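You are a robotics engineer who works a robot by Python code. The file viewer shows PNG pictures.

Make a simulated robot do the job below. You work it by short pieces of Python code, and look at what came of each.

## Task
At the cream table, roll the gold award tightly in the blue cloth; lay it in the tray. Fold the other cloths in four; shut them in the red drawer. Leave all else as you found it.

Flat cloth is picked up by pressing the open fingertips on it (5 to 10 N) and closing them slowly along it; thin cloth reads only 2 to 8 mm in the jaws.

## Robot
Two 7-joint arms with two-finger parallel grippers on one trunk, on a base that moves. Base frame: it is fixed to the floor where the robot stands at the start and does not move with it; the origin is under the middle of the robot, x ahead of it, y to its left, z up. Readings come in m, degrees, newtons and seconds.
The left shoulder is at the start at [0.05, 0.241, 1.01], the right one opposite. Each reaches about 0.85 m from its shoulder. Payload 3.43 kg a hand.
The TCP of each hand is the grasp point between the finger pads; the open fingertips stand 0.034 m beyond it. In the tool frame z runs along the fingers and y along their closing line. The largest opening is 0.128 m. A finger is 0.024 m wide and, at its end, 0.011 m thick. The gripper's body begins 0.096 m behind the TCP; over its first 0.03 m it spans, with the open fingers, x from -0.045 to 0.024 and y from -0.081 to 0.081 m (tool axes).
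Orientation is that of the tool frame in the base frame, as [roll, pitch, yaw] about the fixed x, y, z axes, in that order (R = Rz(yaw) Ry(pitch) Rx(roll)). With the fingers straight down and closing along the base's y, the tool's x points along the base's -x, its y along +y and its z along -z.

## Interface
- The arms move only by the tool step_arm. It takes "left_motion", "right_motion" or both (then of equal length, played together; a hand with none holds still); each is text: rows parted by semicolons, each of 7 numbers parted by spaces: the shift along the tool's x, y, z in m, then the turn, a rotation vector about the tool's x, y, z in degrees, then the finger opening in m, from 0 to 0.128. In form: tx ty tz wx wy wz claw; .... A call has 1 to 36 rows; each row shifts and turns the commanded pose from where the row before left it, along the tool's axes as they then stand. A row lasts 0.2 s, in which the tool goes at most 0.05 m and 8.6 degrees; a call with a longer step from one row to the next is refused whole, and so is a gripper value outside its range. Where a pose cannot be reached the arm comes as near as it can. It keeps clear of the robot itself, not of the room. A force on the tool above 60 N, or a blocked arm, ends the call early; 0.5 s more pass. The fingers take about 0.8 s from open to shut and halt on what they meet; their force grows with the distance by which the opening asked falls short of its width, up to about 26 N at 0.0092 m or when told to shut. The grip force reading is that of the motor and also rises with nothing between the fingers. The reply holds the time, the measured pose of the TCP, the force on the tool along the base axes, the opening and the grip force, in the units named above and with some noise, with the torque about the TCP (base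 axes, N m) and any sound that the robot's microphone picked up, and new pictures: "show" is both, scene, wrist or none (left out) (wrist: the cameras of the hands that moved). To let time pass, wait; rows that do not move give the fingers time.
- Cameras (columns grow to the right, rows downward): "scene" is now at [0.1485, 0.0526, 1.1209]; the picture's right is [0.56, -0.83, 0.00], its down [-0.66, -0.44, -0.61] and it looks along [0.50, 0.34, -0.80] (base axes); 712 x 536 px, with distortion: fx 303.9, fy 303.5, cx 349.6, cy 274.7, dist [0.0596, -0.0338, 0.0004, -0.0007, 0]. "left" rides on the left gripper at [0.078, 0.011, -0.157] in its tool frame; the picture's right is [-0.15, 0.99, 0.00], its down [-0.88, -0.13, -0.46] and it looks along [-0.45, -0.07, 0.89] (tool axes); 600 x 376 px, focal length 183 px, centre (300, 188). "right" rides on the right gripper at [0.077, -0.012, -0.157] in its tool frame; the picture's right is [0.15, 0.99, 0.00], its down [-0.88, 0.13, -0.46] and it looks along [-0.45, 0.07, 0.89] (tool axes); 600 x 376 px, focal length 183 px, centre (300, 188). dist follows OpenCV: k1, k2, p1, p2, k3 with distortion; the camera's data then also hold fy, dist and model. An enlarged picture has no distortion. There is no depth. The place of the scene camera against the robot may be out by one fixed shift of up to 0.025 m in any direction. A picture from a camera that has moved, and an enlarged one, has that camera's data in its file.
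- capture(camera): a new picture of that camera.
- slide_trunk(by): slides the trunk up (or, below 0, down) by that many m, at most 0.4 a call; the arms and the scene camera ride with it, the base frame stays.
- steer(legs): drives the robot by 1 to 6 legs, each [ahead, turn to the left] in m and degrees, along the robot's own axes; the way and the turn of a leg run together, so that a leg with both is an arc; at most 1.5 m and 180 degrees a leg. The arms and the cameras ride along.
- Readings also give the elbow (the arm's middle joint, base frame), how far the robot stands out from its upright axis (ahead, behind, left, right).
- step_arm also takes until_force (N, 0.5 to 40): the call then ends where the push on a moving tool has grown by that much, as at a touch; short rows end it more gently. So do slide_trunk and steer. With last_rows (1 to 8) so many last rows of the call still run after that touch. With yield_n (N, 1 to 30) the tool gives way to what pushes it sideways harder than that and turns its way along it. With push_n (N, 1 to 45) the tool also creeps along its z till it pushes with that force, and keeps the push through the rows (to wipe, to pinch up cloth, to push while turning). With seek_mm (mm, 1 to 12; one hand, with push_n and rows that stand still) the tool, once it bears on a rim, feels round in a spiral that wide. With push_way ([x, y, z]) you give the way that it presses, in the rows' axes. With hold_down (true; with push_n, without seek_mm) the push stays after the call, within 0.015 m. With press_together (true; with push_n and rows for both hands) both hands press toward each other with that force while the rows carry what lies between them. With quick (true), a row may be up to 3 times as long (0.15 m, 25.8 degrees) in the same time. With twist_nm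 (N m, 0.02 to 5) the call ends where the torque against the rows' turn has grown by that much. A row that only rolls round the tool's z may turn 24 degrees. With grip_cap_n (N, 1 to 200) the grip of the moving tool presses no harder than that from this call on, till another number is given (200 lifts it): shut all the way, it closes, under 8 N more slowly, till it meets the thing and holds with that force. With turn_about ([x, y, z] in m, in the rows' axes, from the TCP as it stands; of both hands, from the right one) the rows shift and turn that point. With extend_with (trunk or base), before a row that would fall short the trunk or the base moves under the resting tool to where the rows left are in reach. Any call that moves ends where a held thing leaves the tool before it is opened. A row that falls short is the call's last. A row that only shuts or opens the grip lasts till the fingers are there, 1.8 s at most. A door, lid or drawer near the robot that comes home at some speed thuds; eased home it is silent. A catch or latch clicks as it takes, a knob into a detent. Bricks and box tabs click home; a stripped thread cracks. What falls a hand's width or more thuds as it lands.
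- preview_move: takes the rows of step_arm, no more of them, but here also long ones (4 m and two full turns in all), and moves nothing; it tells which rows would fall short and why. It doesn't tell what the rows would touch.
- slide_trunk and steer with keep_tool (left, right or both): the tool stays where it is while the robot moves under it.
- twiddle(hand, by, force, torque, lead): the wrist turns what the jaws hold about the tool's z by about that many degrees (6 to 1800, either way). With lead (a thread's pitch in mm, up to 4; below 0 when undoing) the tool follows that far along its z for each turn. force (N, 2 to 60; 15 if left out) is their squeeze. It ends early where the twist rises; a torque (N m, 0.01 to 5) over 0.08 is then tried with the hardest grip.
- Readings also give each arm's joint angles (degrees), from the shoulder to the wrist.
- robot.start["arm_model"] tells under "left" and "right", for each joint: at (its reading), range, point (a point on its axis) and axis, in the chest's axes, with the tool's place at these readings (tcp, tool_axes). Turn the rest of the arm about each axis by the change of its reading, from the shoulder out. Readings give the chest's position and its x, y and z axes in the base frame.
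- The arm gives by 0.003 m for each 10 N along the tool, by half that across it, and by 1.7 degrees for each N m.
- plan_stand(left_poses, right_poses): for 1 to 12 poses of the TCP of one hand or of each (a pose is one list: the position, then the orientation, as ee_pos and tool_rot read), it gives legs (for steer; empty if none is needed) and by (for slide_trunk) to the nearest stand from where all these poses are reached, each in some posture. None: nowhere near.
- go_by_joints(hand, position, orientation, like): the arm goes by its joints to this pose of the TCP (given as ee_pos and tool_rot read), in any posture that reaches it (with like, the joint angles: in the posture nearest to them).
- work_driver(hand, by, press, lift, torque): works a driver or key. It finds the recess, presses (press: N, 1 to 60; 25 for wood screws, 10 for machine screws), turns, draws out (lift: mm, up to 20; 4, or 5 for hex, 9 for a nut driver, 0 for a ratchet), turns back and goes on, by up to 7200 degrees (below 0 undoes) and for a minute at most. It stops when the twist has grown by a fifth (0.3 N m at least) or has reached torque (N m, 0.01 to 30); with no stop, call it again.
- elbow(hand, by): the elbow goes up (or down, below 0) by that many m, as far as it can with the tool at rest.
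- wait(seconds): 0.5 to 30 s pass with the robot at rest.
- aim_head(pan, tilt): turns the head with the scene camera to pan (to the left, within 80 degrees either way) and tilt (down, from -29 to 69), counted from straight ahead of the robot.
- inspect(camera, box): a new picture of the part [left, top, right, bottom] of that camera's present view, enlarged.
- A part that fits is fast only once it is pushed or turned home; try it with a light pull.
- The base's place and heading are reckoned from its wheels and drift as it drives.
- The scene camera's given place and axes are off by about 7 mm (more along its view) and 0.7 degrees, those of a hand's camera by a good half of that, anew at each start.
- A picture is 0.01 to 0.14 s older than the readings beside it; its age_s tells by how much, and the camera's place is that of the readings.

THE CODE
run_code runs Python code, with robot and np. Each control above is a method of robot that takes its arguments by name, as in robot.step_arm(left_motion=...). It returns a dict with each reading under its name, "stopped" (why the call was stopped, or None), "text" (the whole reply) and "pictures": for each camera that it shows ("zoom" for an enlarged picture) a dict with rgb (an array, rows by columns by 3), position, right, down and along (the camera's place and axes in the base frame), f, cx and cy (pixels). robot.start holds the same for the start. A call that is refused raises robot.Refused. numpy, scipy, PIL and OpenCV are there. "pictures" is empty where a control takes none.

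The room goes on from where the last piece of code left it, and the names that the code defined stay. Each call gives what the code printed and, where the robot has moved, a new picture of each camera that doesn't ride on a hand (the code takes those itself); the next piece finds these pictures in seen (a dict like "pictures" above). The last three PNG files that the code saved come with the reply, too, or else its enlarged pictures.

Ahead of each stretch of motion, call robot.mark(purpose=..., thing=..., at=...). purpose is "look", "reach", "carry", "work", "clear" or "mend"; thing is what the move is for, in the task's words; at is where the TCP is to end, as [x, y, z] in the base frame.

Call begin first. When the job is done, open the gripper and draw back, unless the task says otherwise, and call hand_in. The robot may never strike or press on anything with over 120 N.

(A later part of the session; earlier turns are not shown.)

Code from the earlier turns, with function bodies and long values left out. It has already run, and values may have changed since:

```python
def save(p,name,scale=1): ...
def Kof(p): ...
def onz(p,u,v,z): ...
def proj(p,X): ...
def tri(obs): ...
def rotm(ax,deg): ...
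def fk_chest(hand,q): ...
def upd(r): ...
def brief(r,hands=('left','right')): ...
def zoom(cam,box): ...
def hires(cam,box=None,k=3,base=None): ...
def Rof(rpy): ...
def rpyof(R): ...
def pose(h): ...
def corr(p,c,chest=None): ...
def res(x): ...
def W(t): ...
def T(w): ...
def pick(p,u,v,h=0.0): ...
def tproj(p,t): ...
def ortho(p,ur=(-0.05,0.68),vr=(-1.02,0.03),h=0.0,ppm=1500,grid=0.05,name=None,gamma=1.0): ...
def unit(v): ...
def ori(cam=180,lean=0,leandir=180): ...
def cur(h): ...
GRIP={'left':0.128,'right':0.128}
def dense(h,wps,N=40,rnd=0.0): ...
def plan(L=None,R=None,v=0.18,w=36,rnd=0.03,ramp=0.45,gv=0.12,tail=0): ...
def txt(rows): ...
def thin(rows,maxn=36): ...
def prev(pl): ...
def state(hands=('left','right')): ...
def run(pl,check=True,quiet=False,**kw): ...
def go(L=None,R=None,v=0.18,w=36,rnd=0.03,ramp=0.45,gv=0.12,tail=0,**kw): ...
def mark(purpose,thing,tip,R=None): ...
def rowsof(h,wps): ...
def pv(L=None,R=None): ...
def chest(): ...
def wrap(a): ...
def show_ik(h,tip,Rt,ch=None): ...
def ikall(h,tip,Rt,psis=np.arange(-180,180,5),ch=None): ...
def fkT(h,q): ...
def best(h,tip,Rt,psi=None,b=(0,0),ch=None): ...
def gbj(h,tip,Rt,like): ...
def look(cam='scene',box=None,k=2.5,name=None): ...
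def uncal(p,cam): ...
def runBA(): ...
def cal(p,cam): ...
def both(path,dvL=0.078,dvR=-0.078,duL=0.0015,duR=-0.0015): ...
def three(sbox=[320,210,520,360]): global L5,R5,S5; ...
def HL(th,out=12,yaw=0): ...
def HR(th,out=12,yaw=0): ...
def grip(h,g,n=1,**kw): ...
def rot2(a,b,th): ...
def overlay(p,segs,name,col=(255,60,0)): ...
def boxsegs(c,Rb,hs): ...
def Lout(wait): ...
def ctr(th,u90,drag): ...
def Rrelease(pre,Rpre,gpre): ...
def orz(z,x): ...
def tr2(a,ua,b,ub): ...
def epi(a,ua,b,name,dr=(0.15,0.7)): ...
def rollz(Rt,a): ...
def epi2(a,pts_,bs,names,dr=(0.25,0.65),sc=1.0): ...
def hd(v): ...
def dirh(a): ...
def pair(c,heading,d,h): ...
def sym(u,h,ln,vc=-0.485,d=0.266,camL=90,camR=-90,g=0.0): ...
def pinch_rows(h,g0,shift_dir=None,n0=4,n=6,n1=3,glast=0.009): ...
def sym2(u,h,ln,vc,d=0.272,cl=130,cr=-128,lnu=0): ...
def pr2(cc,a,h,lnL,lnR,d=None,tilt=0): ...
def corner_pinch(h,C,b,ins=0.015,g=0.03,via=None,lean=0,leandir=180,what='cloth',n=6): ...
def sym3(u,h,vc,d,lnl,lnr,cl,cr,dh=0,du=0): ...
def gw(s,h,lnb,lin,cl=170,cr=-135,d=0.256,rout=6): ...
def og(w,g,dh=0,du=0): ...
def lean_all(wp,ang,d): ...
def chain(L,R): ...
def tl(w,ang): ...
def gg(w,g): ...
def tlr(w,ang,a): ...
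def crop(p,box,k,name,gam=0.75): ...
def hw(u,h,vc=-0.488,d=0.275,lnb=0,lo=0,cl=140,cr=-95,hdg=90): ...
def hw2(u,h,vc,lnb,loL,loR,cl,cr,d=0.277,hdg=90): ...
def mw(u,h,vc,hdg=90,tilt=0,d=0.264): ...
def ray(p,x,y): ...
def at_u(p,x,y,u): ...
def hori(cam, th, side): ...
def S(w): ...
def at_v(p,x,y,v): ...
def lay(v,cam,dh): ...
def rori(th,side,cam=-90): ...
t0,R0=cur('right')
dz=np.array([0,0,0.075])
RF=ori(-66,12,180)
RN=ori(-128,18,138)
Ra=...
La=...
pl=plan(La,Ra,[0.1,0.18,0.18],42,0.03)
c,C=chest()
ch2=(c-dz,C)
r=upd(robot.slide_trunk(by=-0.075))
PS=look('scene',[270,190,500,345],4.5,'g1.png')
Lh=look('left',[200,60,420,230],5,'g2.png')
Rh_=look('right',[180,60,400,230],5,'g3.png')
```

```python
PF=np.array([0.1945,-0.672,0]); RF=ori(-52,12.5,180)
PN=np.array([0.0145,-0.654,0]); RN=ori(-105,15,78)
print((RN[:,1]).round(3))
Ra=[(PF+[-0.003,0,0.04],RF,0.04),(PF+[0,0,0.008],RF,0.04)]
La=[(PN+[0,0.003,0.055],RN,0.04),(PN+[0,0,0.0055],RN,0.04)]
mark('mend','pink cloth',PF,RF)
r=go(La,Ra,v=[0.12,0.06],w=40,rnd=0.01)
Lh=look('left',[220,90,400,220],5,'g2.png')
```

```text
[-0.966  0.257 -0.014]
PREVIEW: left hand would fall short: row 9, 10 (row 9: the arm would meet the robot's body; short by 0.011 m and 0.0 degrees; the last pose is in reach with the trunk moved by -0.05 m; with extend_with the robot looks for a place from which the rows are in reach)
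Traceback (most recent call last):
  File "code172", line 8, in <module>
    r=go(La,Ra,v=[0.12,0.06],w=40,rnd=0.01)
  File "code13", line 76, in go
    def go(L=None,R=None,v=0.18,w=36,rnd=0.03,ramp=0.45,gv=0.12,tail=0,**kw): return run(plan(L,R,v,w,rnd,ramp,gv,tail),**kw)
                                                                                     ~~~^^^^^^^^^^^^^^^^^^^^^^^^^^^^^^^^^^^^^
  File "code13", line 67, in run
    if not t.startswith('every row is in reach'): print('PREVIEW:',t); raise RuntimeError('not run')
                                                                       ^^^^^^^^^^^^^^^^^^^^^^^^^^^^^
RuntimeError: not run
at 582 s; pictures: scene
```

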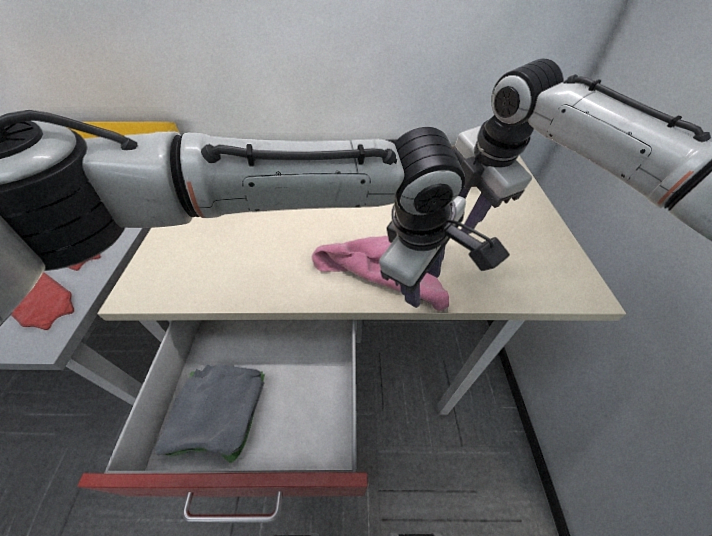

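```python
for ln,cam in((20,-105),(24,-105),(24,-98),(28,-100)):
    RN=ori(cam,ln,cam+180); hN=0.0025+0.012*np.sin(np.radians(ln))
    La=[(PN+[0,0.003,0.055],RN,0.04),(PN+[0,0,hN],RN,0.04)]
    pl=plan(La,Ra,[0.12,0.06],40,0.01); t=prev(pl); print(ln,cam,t[:160])
    if t.startswith('every'): break
if t.startswith('every'):
    r=run(pl)
    Lh=look('left',[220,90,400,220],5,'g2.png'); Rh_=look('right',[220,90,400,220],5,'g3.png')
```

```text
20 -105 every row is in reach
t=584.5 rows=11 stopped=None ["left joints allow a turn about the tool's z of: [290.0, -50.0]", "right joints allow a turn about the tool's z of: [280.0, -70.0]"]
 left: tip [ 0.0147 -0.6539  0.0056] z [-0.09 -0.33 -0.94] x [-0.24 -0.91  0.34] F [ 1.4 -0.6  2.1] w 0.0399 gf 0.0 q [75.8, -15.7, -86.3, 36.0, 92.8, -71.9, 122.9] elb [-0.16 -0.34  0.3 ]
 right: tip [ 0.1944 -0.6713  0.007 ] z [ 0.21  0.   -0.98] x [ 0.6  -0.79  0.13] F [0.7 1.6 2. ] w 0.0395 gf 0.1 q [76.1, 13.5, -76.8, 38.1, 68.9, -74.1, -103.0] elb [-0.14 -0.78  0.3 ]
at 584 s; pictures: scene, g2.png, g3.png
```

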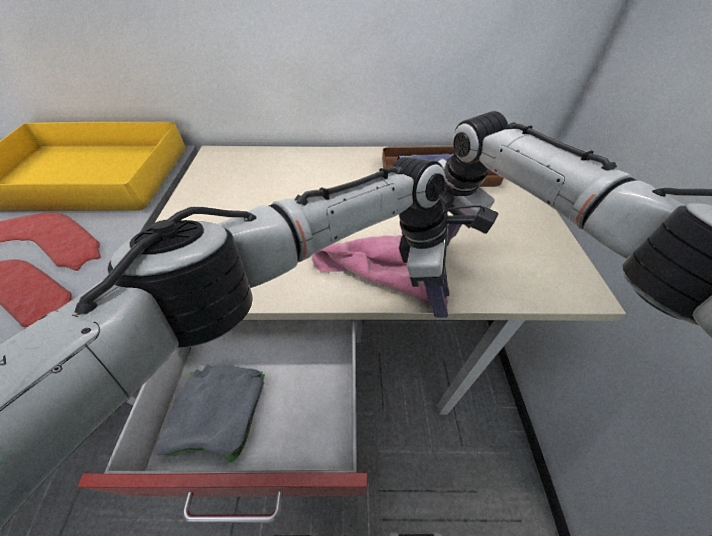

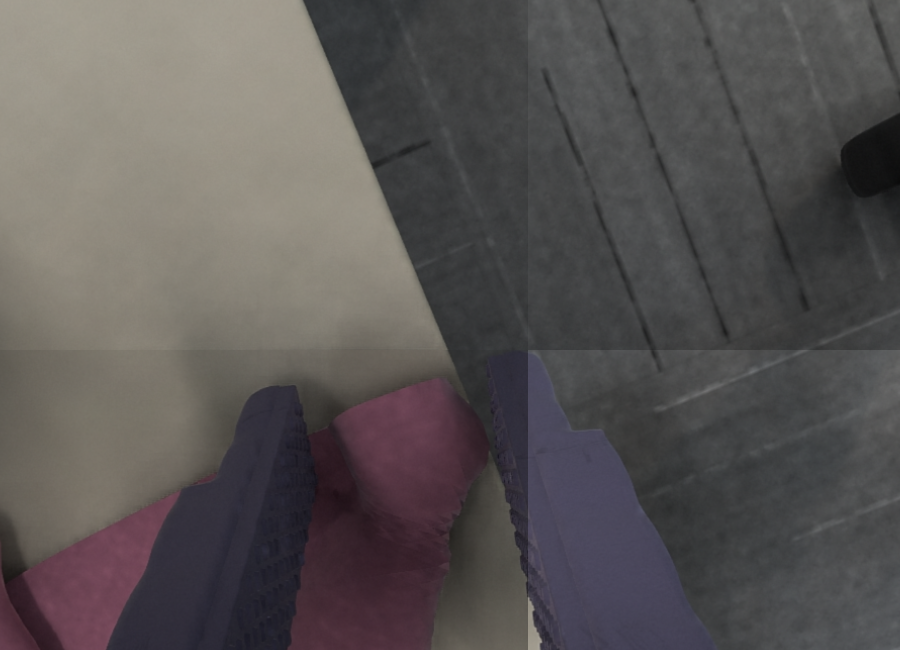

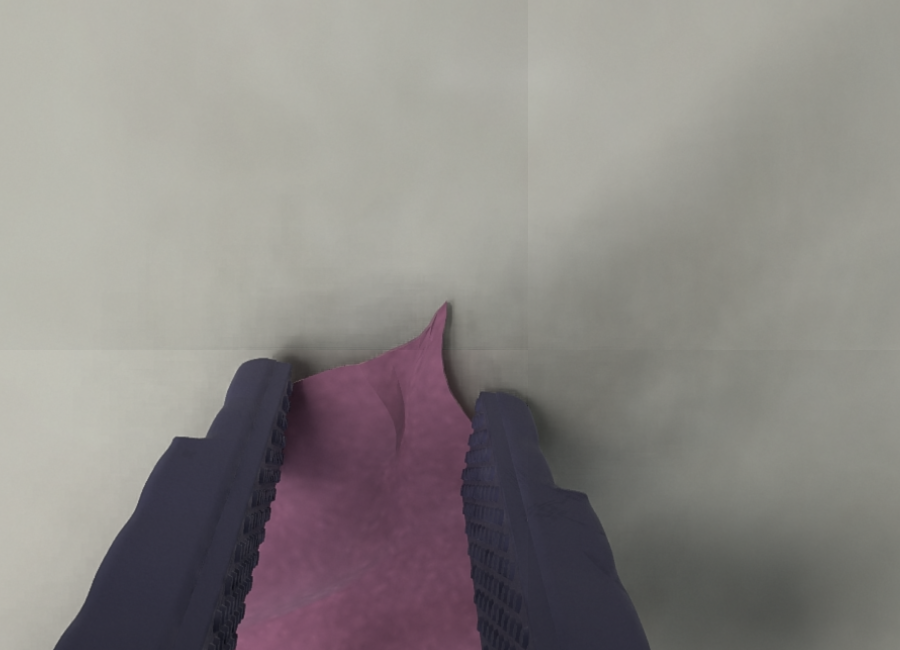

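```python
r=run({'left':pinch_rows('left',0.04,n0=0,n=5,n1=2,glast=0.012)},quiet=True); GRIP['left']=0.0
r=run({'right':pinch_rows('right',0.04)},push_n=7,quiet=True); GRIP['right']=0.0; state()
Lh=look('left',[220,90,400,220],5,'g2.png'); Rh_=look('right',[220,90,400,220],5,'g3.png')
```

```text
left: tip [ 0.0142 -0.6538  0.0062] z [-0.09 -0.33 -0.94] x [-0.24 -0.91  0.34] F [ 1.2 -0.5  2. ] w 0.0032 gf 2.9 q [75.8, -15.6, -86.3, 36.2, 92.8, -71.9, 123.1] elb [-0.16 -0.34  0.3 ]
 right: tip [ 0.1958 -0.6709  0.0033] z [ 0.21  0.01 -0.98] x [ 0.6  -0.79  0.13] F [-2.6 -1.9  6.4] w 0.0018 gf 26.1 q [75.8, 12.8, -76.5, 36.4, 68.8, -73.4, -104.0] elb [-0.14 -0.77  0.3 ]
at 596 s; pictures: scene, g2.png, g3.png
```

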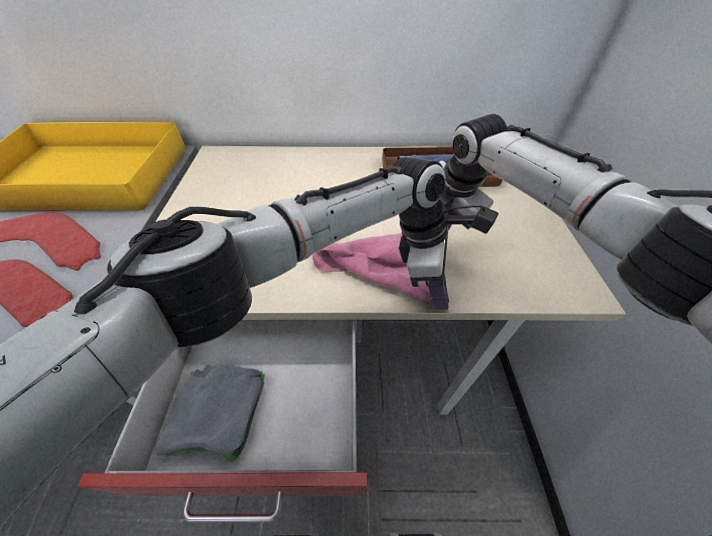

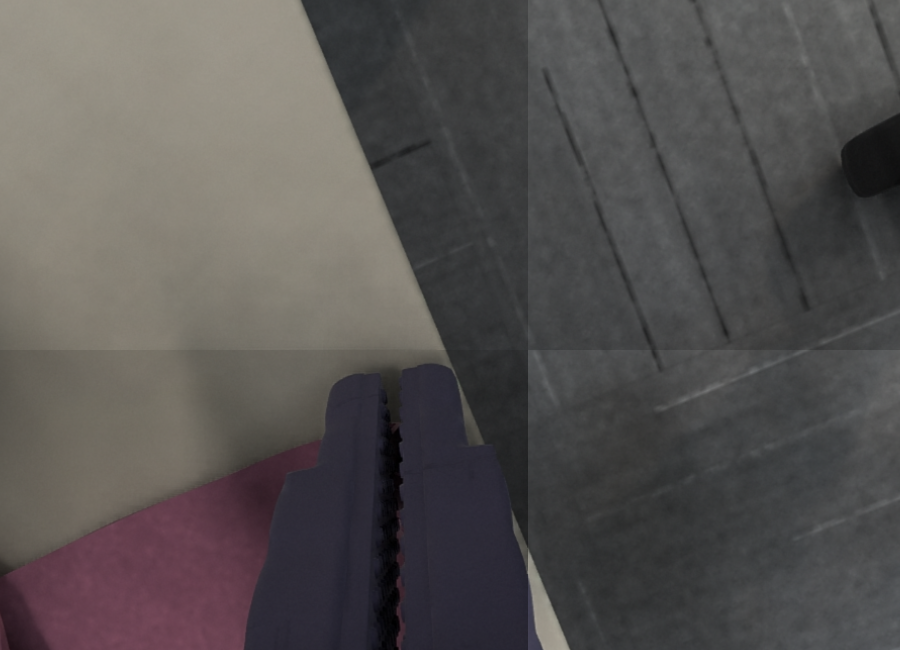

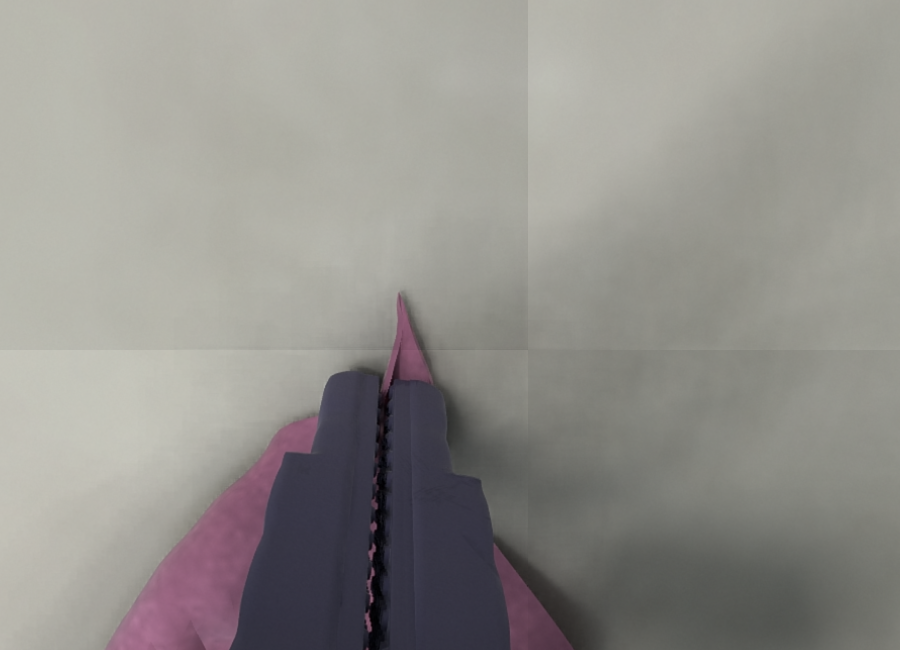

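```python
def pw(c,hdg,h,d,lnL,ldL,lnR,ldR,dl=80,dr=-226):
    l,r_=pair(c,hdg,d,h); return (l,ori(hdg+dl,lnL,ldL),0.0),(r_,ori(hdg+dr,lnR,ldR),0.0)
seq=[pw([0.10,-0.65],172,0.07,0.195,20,90,13,180),pw([0.10,-0.61],150,0.19,0.215,18,115,14,185),pw([0.13,-0.54],118,0.30,0.235,18,150,18,195),pw([0.18,-0.484],90,0.345,0.24,24,170,24,192)]
mark('mend','pink cloth',seq[-1][0][0],seq[-1][0][1])
r=go([s[0] for s in seq],[s[1] for s in seq],v=[0.09,0.14,0.15,0.12],w=32,tail=2)
p=look('scene',[220,20,500,320],3.6,'g1.png')
Lh=look('left',[160,60,440,290],3,'g2.png')
Rh_=look('right',[160,60,440,290],3,'g3.png')
```

```text
t=601.1 rows=25 stopped=None ["left joints allow a turn about the tool's z of: [190.0, -140.0]", "right joints allow a turn about the tool's z of: [190.0, -160.0]"]
 left: tip [ 0.1797 -0.3644  0.3453] z [ 0.4  -0.07 -0.91] x [-0.9   0.16 -0.41] F [-0.3 -0.7 -0.6] w 0.0032 gf 3.5 q [110.4, 12.7, -82.9, 48.3, 86.6, -90.3, 25.5] elb [-0.16 -0.19  0.48]
 right: tip [ 0.1805 -0.6043  0.3407] z [ 0.4   0.08 -0.91] x [-0.65 -0.68 -0.34] F [-0.  -0.6 -0.4] w 0.0018 gf 25.7 q [101.7, 12.9, -63.3, 51.1, 69.4, -98.1, -8.9] elb [-0.14 -0.78  0.44]
at 602 s; pictures: scene, g1.png, g2.png, g3.png
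```

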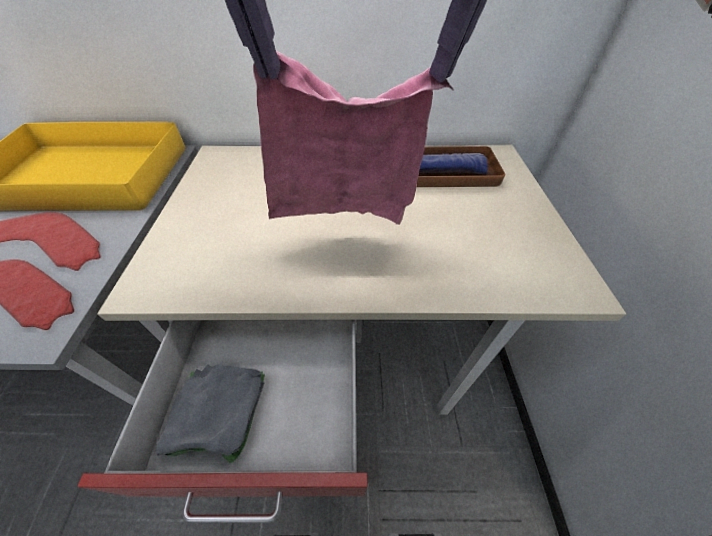

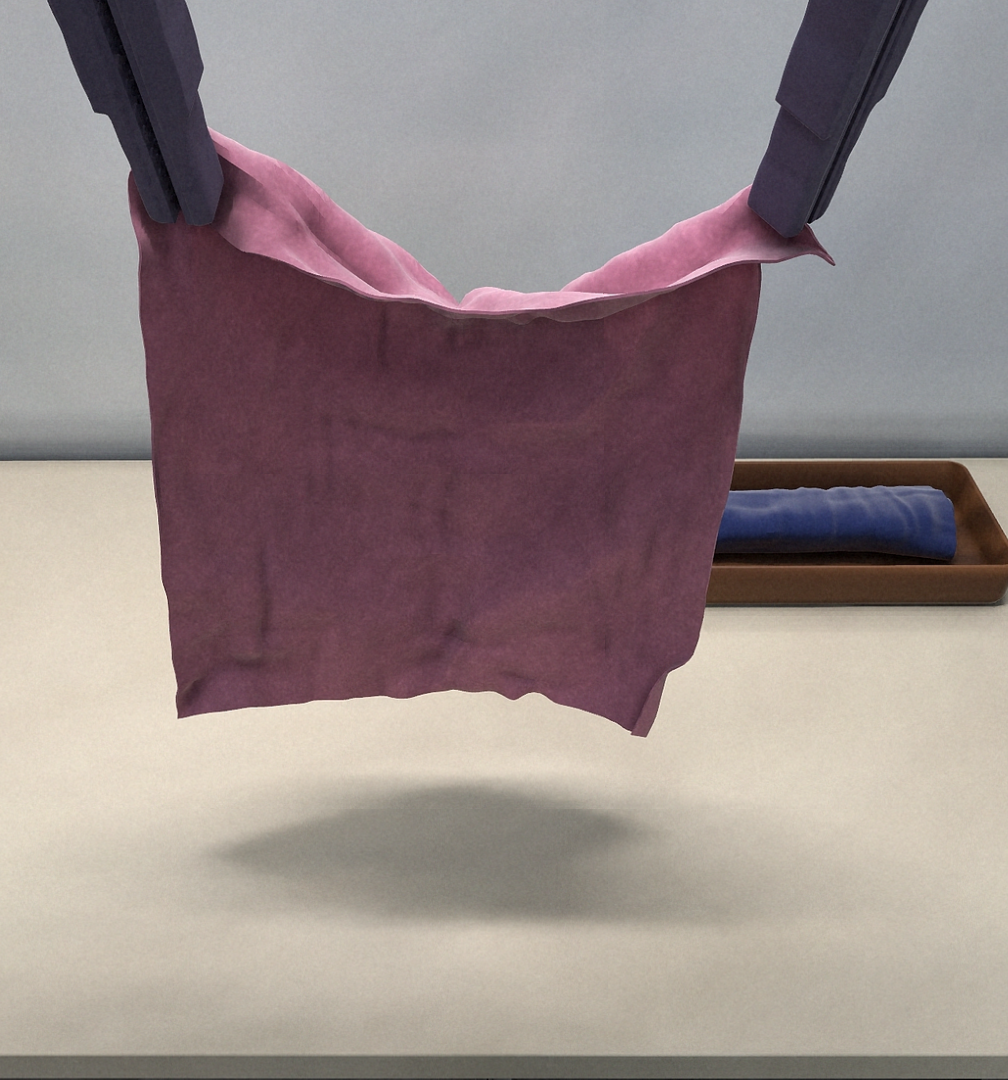

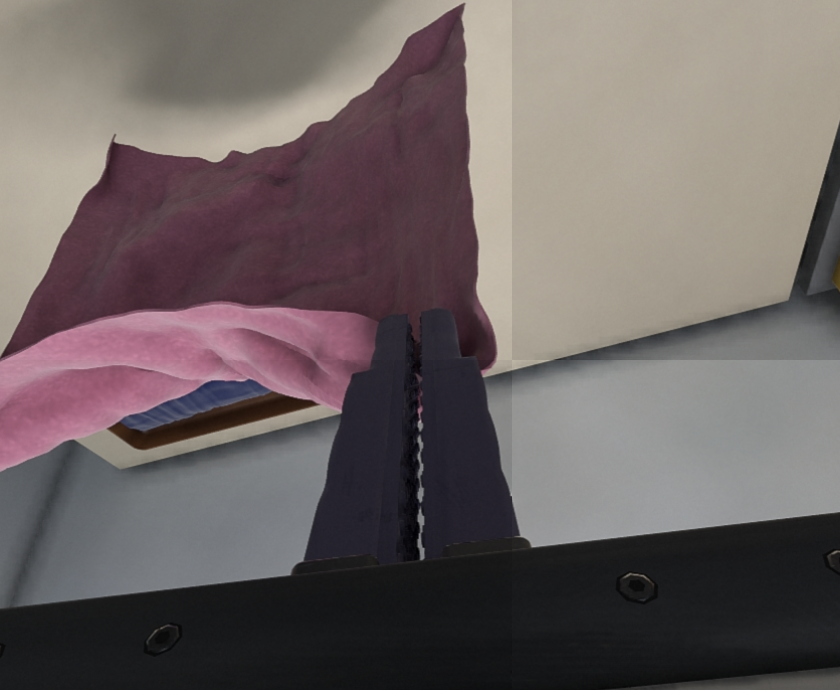

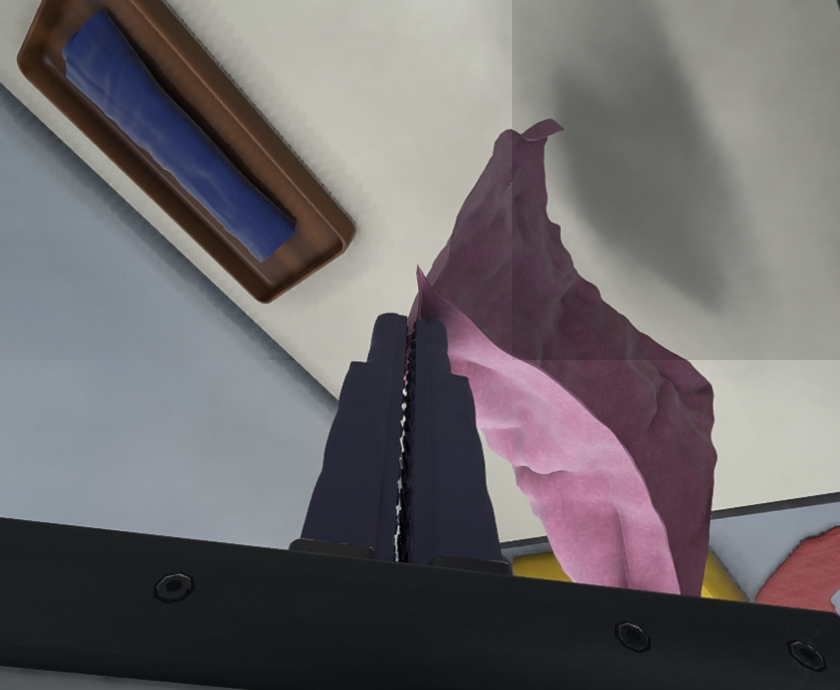

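```python
print('BL',tr2(p,(178,717),Lh,(464,4)),'BR',tr2(p,(632,732),Rh_,(563,128)),'top R',tr2(p,(834,265),Rh_,(418,265)))
vc=-0.488; dd=0.258
seq=[hw2(0.07,0.345,vc,16,4,5,168,-135,d=0.252),hw2(-0.025,0.325,vc,10,2,4,166,-135,d=dd),hw2(-0.03,0.265,vc,10,0,3,166,-135,d=dd),hw2(0.06,0.205,vc,12,-3,1,166,-135,d=dd),hw2(0.16,0.12,vc,16,-6,0,166,-135,d=dd)]
mark('mend','pink cloth',seq[-1][0][0],seq[-1][0][1])
r=go([s[0] for s in seq],[s[1] for s in seq],v=[0.14,0.12,0.09,0.11,0.11],w=30,rnd=0.025)
p=look('scene',[230,130,490,340],4.2,'g1.png')
Lh=look('left',[160,0,440,290],3,'g2.png')
Rh_=look('right',[160,0,440,290],3,'g3.png')
```

```text
BL (array([ 0.1634, -0.3123,  0.0943]), 0.0001) BR (array([ 0.1622, -0.5716,  0.0823]), 0.0016) top R (array([ 0.1656, -0.6249,  0.3255]), 0.0001)
t=606.9 rows=24 stopped=None ["left joints allow a turn about the tool's z of: [200.0, -140.0]", "right joints allow a turn about the tool's z of: [170.0, -170.0]"]
 left: tip [ 0.1598 -0.3596  0.1199] z [ 0.27  0.1  -0.96] x [-0.94  0.24 -0.24] F [-1.7 -0.3  0.1] w 0.0032 gf 3.0 q [93.8, 13.2, -95.7, 58.5, 80.5, -80.7, 32.9] elb [-0.14 -0.19  0.39]
 right: tip [ 0.1599 -0.6161  0.1203] z [ 0.27  0.   -0.96] x [-0.68 -0.71 -0.19] F [-0.7 -0.7  0.2] w 0.0018 gf 26.0 q [91.0, 20.1, -89.8, 63.5, 79.7, -79.5, -0.3] elb [-0.14 -0.81  0.37]
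at 607 s; pictures: scene, g1.png, g2.png, g3.png
```

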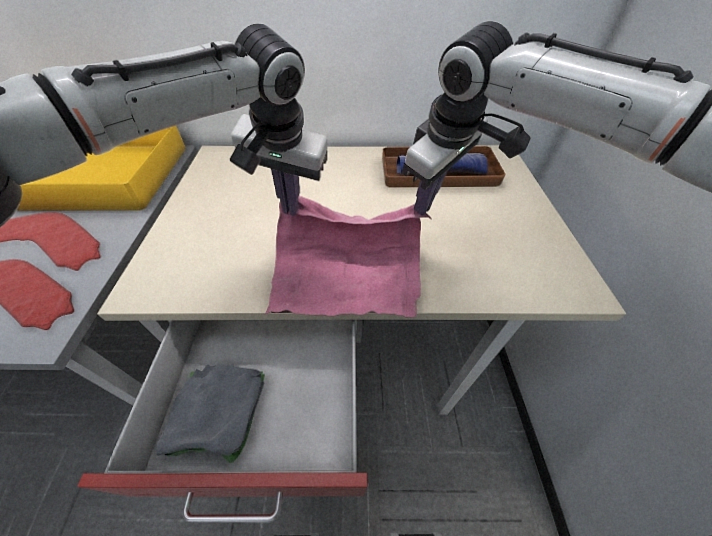

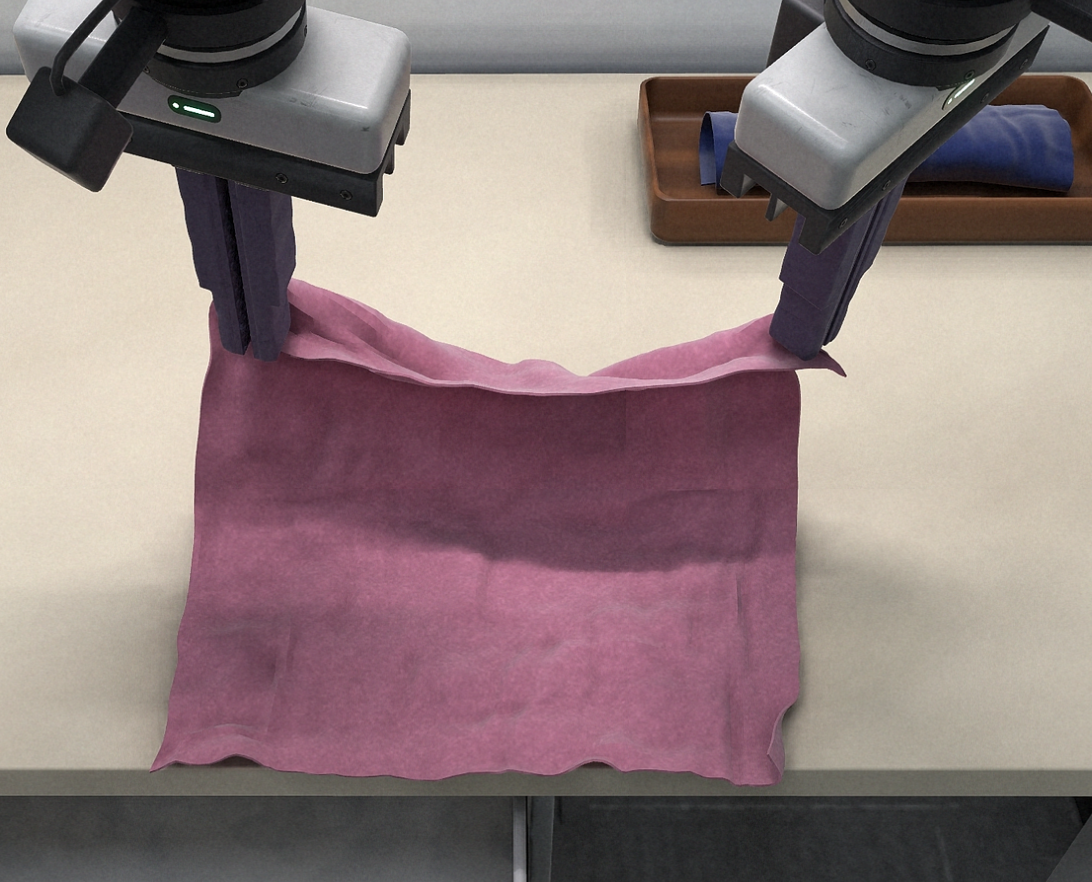

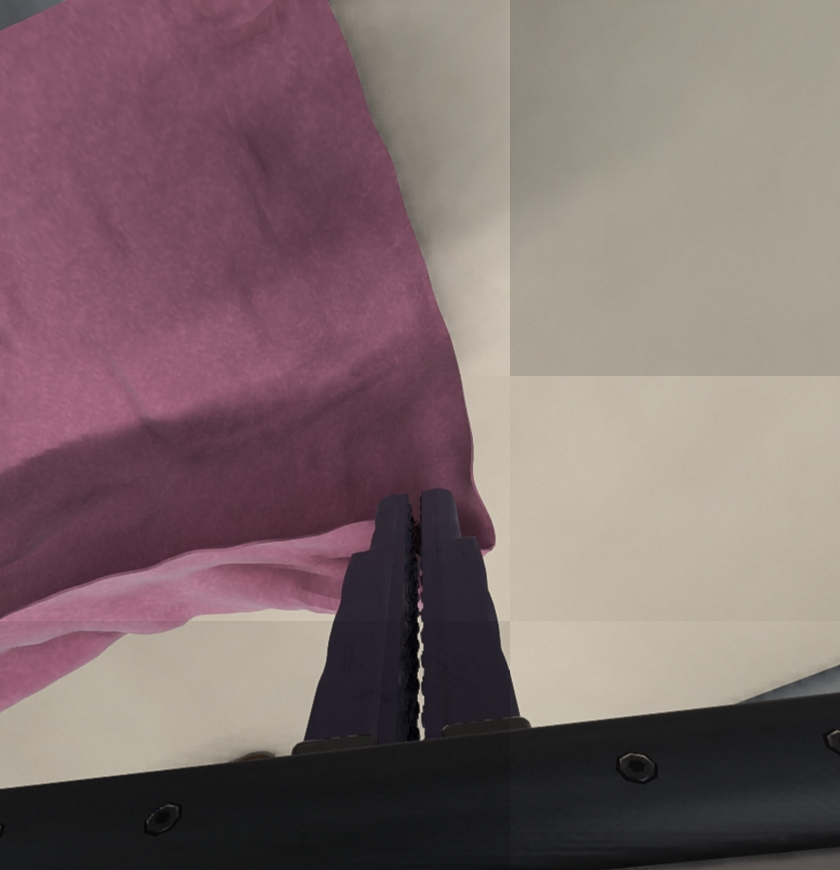

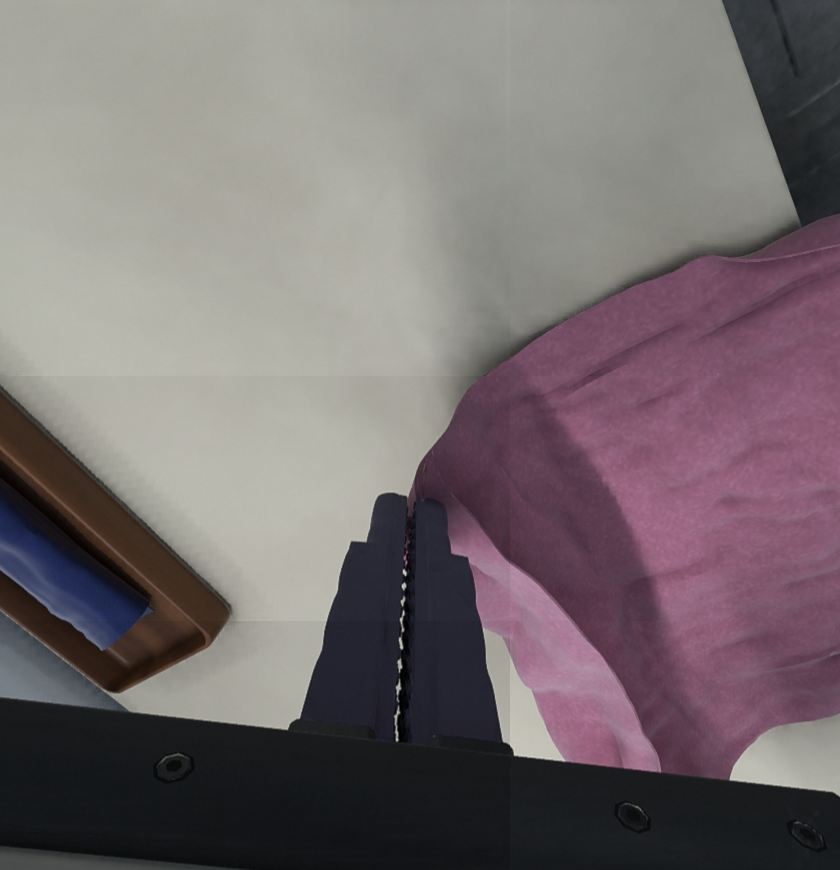

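```python
print('NL',pick(p,151,771,0.002),'NR',pick(p,778,784,0.002),'mid',pick(p,480,775,0.001))
print('left hem',[pick(p,x,y,0.001).round(3) for x,y in((172,700),(185,610))],'right hem',[pick(p,x,y,0.001).round(3) for x,y in((800,690),(799,600))])
print('top mid',[pick(p,540,394,h).round(3) for h in(0.09,0.1,0.11)], 'R corner',pick(p,846,377,0.104))
```

```text
NL [-0.0042 -0.3149  0.002 ] NR [-0.0114 -0.6002  0.002 ] mid [-0.0059 -0.4654  0.001 ]
left hem [array([ 0.036, -0.318,  0.001]), array([ 0.092, -0.315,  0.001])] right hem [array([ 0.042, -0.618,  0.001]), array([ 0.098, -0.626,  0.001])]
top mid [array([ 0.153, -0.494,  0.09 ]), array([ 0.142, -0.493,  0.1  ]), array([ 0.13 , -0.493,  0.11 ])] R corner [ 0.1486 -0.6375  0.104 ]
at 607 s; pictures: none, as the robot has not moved
```

```python
seq=[hw2(0.176,0.114,-0.480,18,-7,-1,165,-135,d=0.264),hw2(0.115,0.10,-0.470,16,-9,-2,162,-135,d=0.265),hw2(0.062,0.072,-0.468,13,-9,-2,158,-135,d=0.265),hw2(0.032,0.035,-0.468,10,-8,-2,155,-135,d=0.265)]
mark('mend','pink cloth',seq[-1][0][0],seq[-1][0][1])
r=go([s[0] for s in seq],[s[1] for s in seq],v=[0.05,0.1,0.1,0.09],w=30,rnd=0.008)
p=look('scene',[230,200,490,340],4.2,'g1.png')
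Lh=look('left',[160,60,440,270],4,'g2.png')
Rh_=look('right',[160,60,440,270],4,'g3.png')
```

```text
t=609.9 rows=13 stopped=None ["left joints allow a turn about the tool's z of: [210.0, -130.0]", "right joints allow a turn about the tool's z of: [180.0, -190.0]"]
 left: tip [ 0.0323 -0.3358  0.0343] z [ 0.17  0.14 -0.97] x [-0.9   0.42 -0.1 ] F [ 1.  -0.4  1.3] w 0.0032 gf 4.0 q [89.3, 26.4, -102.2, 90.7, 76.4, -80.8, 42.1] elb [-0.16 -0.12  0.36]
 right: tip [ 0.0325 -0.6006  0.0346] z [ 0.17 -0.04 -0.98] x [-0.7  -0.71 -0.1 ] F [ 1.4 -0.6  1.5] w 0.0018 gf 26.4 q [84.8, 28.0, -95.5, 91.7, 75.0, -80.0, 21.5] elb [-0.16 -0.85  0.34]
at 610 s; pictures: scene, g1.png, g2.png, g3.png
```

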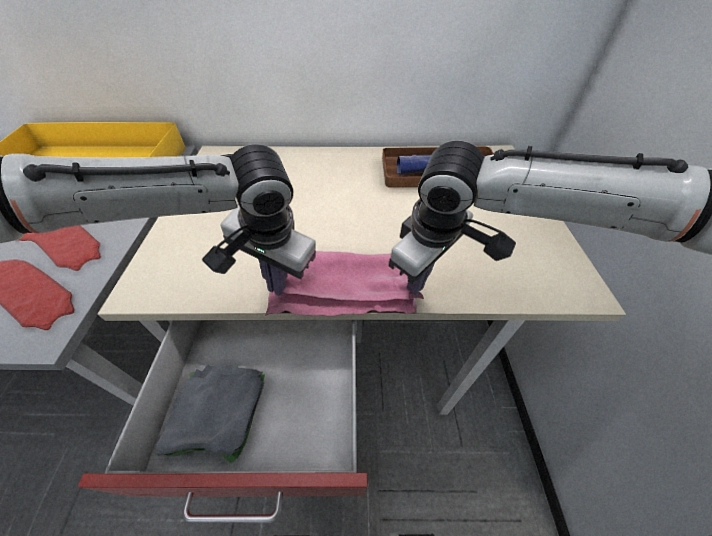

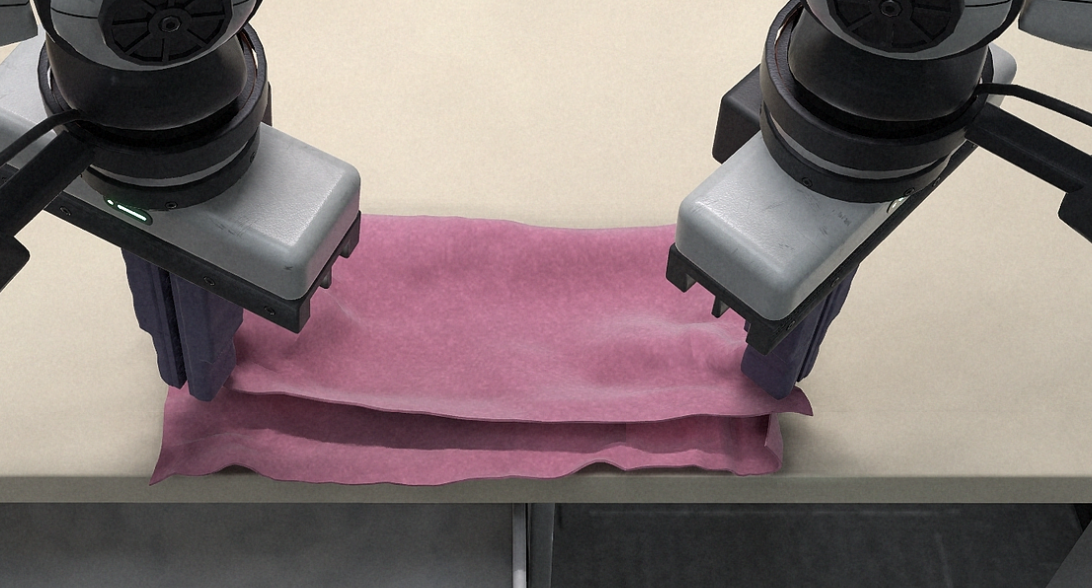

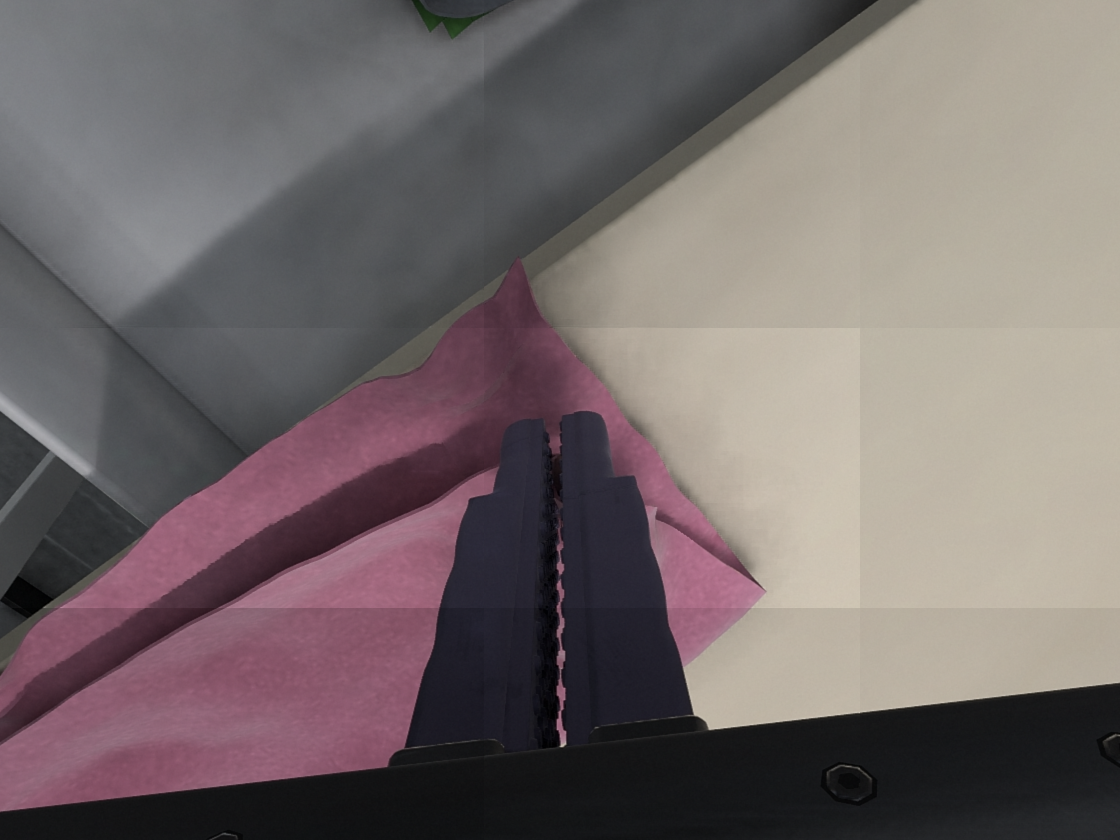

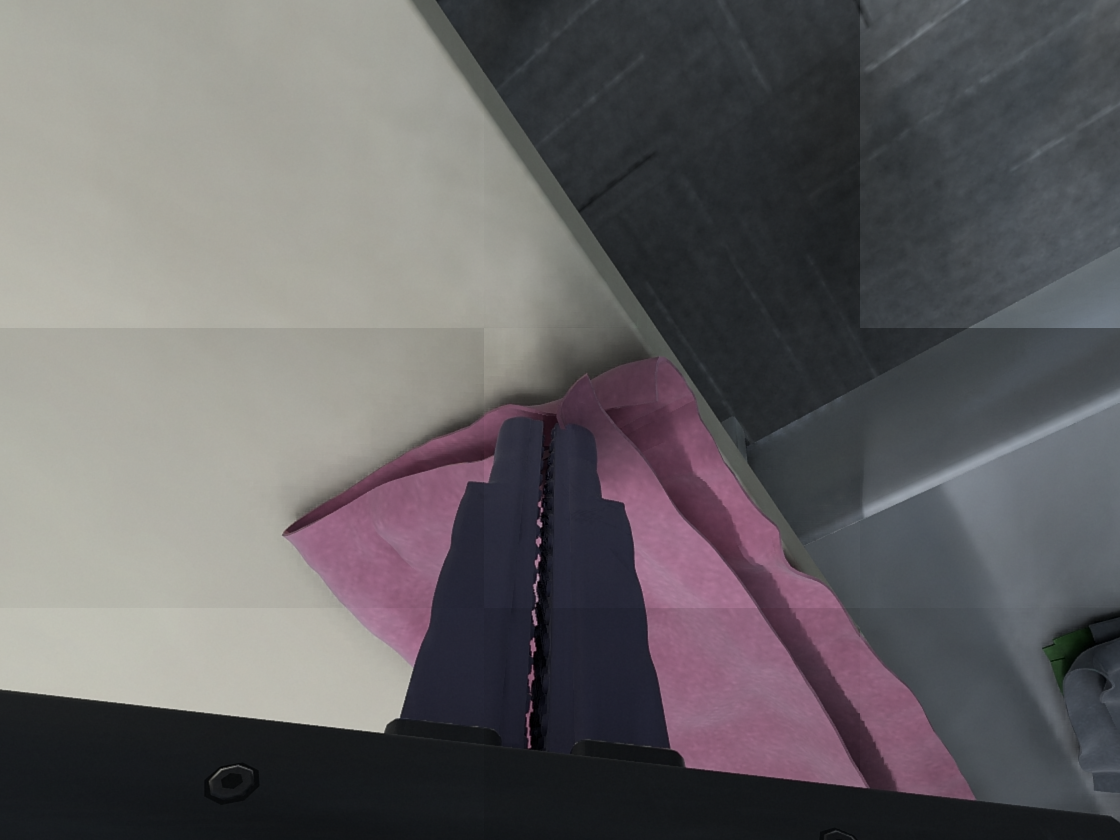

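```python
print('top edge',[pick(p,x,y,0.032).round(3) for x,y in((240,391),(400,412),(560,421),(740,415),(812,414))])
print('low edge',[pick(p,x,y,0.002).round(3) for x,y in((150,485),(400,484),(560,477),(740,472))])
print('fold',pick(Lh,766,592,0.005).round(3),pick(p,480,219,0.008).round(3),pick(p,600,229,0.008).round(3),pick(Rh_,284,535,0.005).round(3))
La=[(np.array([0.014,-0.335,0.022]),hw2(0,0,0,8,-6,-1,155,-135)[0][1],0.0),(np.array([0.004,-0.334,0.011]),hw2(0,0,0,6,-5,0,155,-135)[0][1],0.0)]
Ra=[(np.array([0.022,-0.600,0.022]),hw2(0,0,0,8,-6,-1,155,-135)[1][1],0.0),(np.array([0.016,-0.599,0.011]),hw2(0,0,0,6,-5,0,155,-135)[1][1],0.0)]
r=go(La,Ra,v=0.06,w=25,quiet=True)
GRIP['left']=0.0032; GRIP['right']=0.0018
r=upd(robot.step_arm(left_motion='0 0 0 0 0 0 0.016; 0 0 0 0 0 0 0.028',right_motion='0 0 0 0 0 0 0.016; 0 0 0 0 0 0 0.028')); GRIP['left']=GRIP['right']=0.028
La2=[(La[-1][0]+[0,0,0.04],La[-1][1],0.034),(np.array([0.08,-0.33,0.10]),ori(90,4,120),0.044)]
Ra2=[(Ra[-1][0]+[0,0,0.04],Ra[-1][1],0.034),(np.array([0.0,-0.585,0.10]),ori(-165,10,-140),0.044)]
r=go(La2,Ra2,v=[0.1,0.15],w=42)
p=look('scene',[230,200,490,340],4.2,'g1.png')
Lh=look('left',[160,60,440,270],4,'g2.png')
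Rh_=look('right',[160,60,440,270],4,'g3.png')
```

```text
top edge [array([ 0.023, -0.357,  0.032]), array([ 0.011, -0.43 ,  0.032]), array([ 0.006, -0.501,  0.032]), array([ 0.01 , -0.582,  0.032]), array([ 0.01 , -0.614,  0.032])]
low edge [array([-0.008, -0.315,  0.002]), array([-0.007, -0.429,  0.002]), array([-0.004, -0.502,  0.002]), array([-0.001, -0.584,  0.002])]
fold [ 0.151 -0.306  0.005] [ 0.154 -0.463  0.008] [ 0.146 -0.527  0.008] [ 0.151 -0.62   0.005]
t=620.6 rows=13 stopped=None ["left joints allow a turn about the tool's z of: [120.0, -220.0]", "right joints allow a turn about the tool's z of: [120.0, -220.0]"]
 left: tip [ 0.0802 -0.3298  0.1002] z [ 0.03 -0.06 -1.  ] x [ 0.    1.   -0.06] F [-0.9 -1.5 -0.6] w 0.0423 gf 0.1 q [92.8, 26.1, -94.9, 70.1, 95.0, -83.6, -46.9] elb [-0.16 -0.12  0.38]
 right: tip [ 0.0003 -0.5858  0.1001] z [ 0.13  0.12 -0.98] x [-0.96 -0.25 -0.16] F [1.4 1.7 0.6] w 0.0437 gf 0.0 q [88.5, 34.7, -88.7, 100.4, 84.6, -81.6, 51.5] elb [-0.17 -0.88  0.36]
at 621 s; pictures: scene, g1.png, g2.png, g3.png
```

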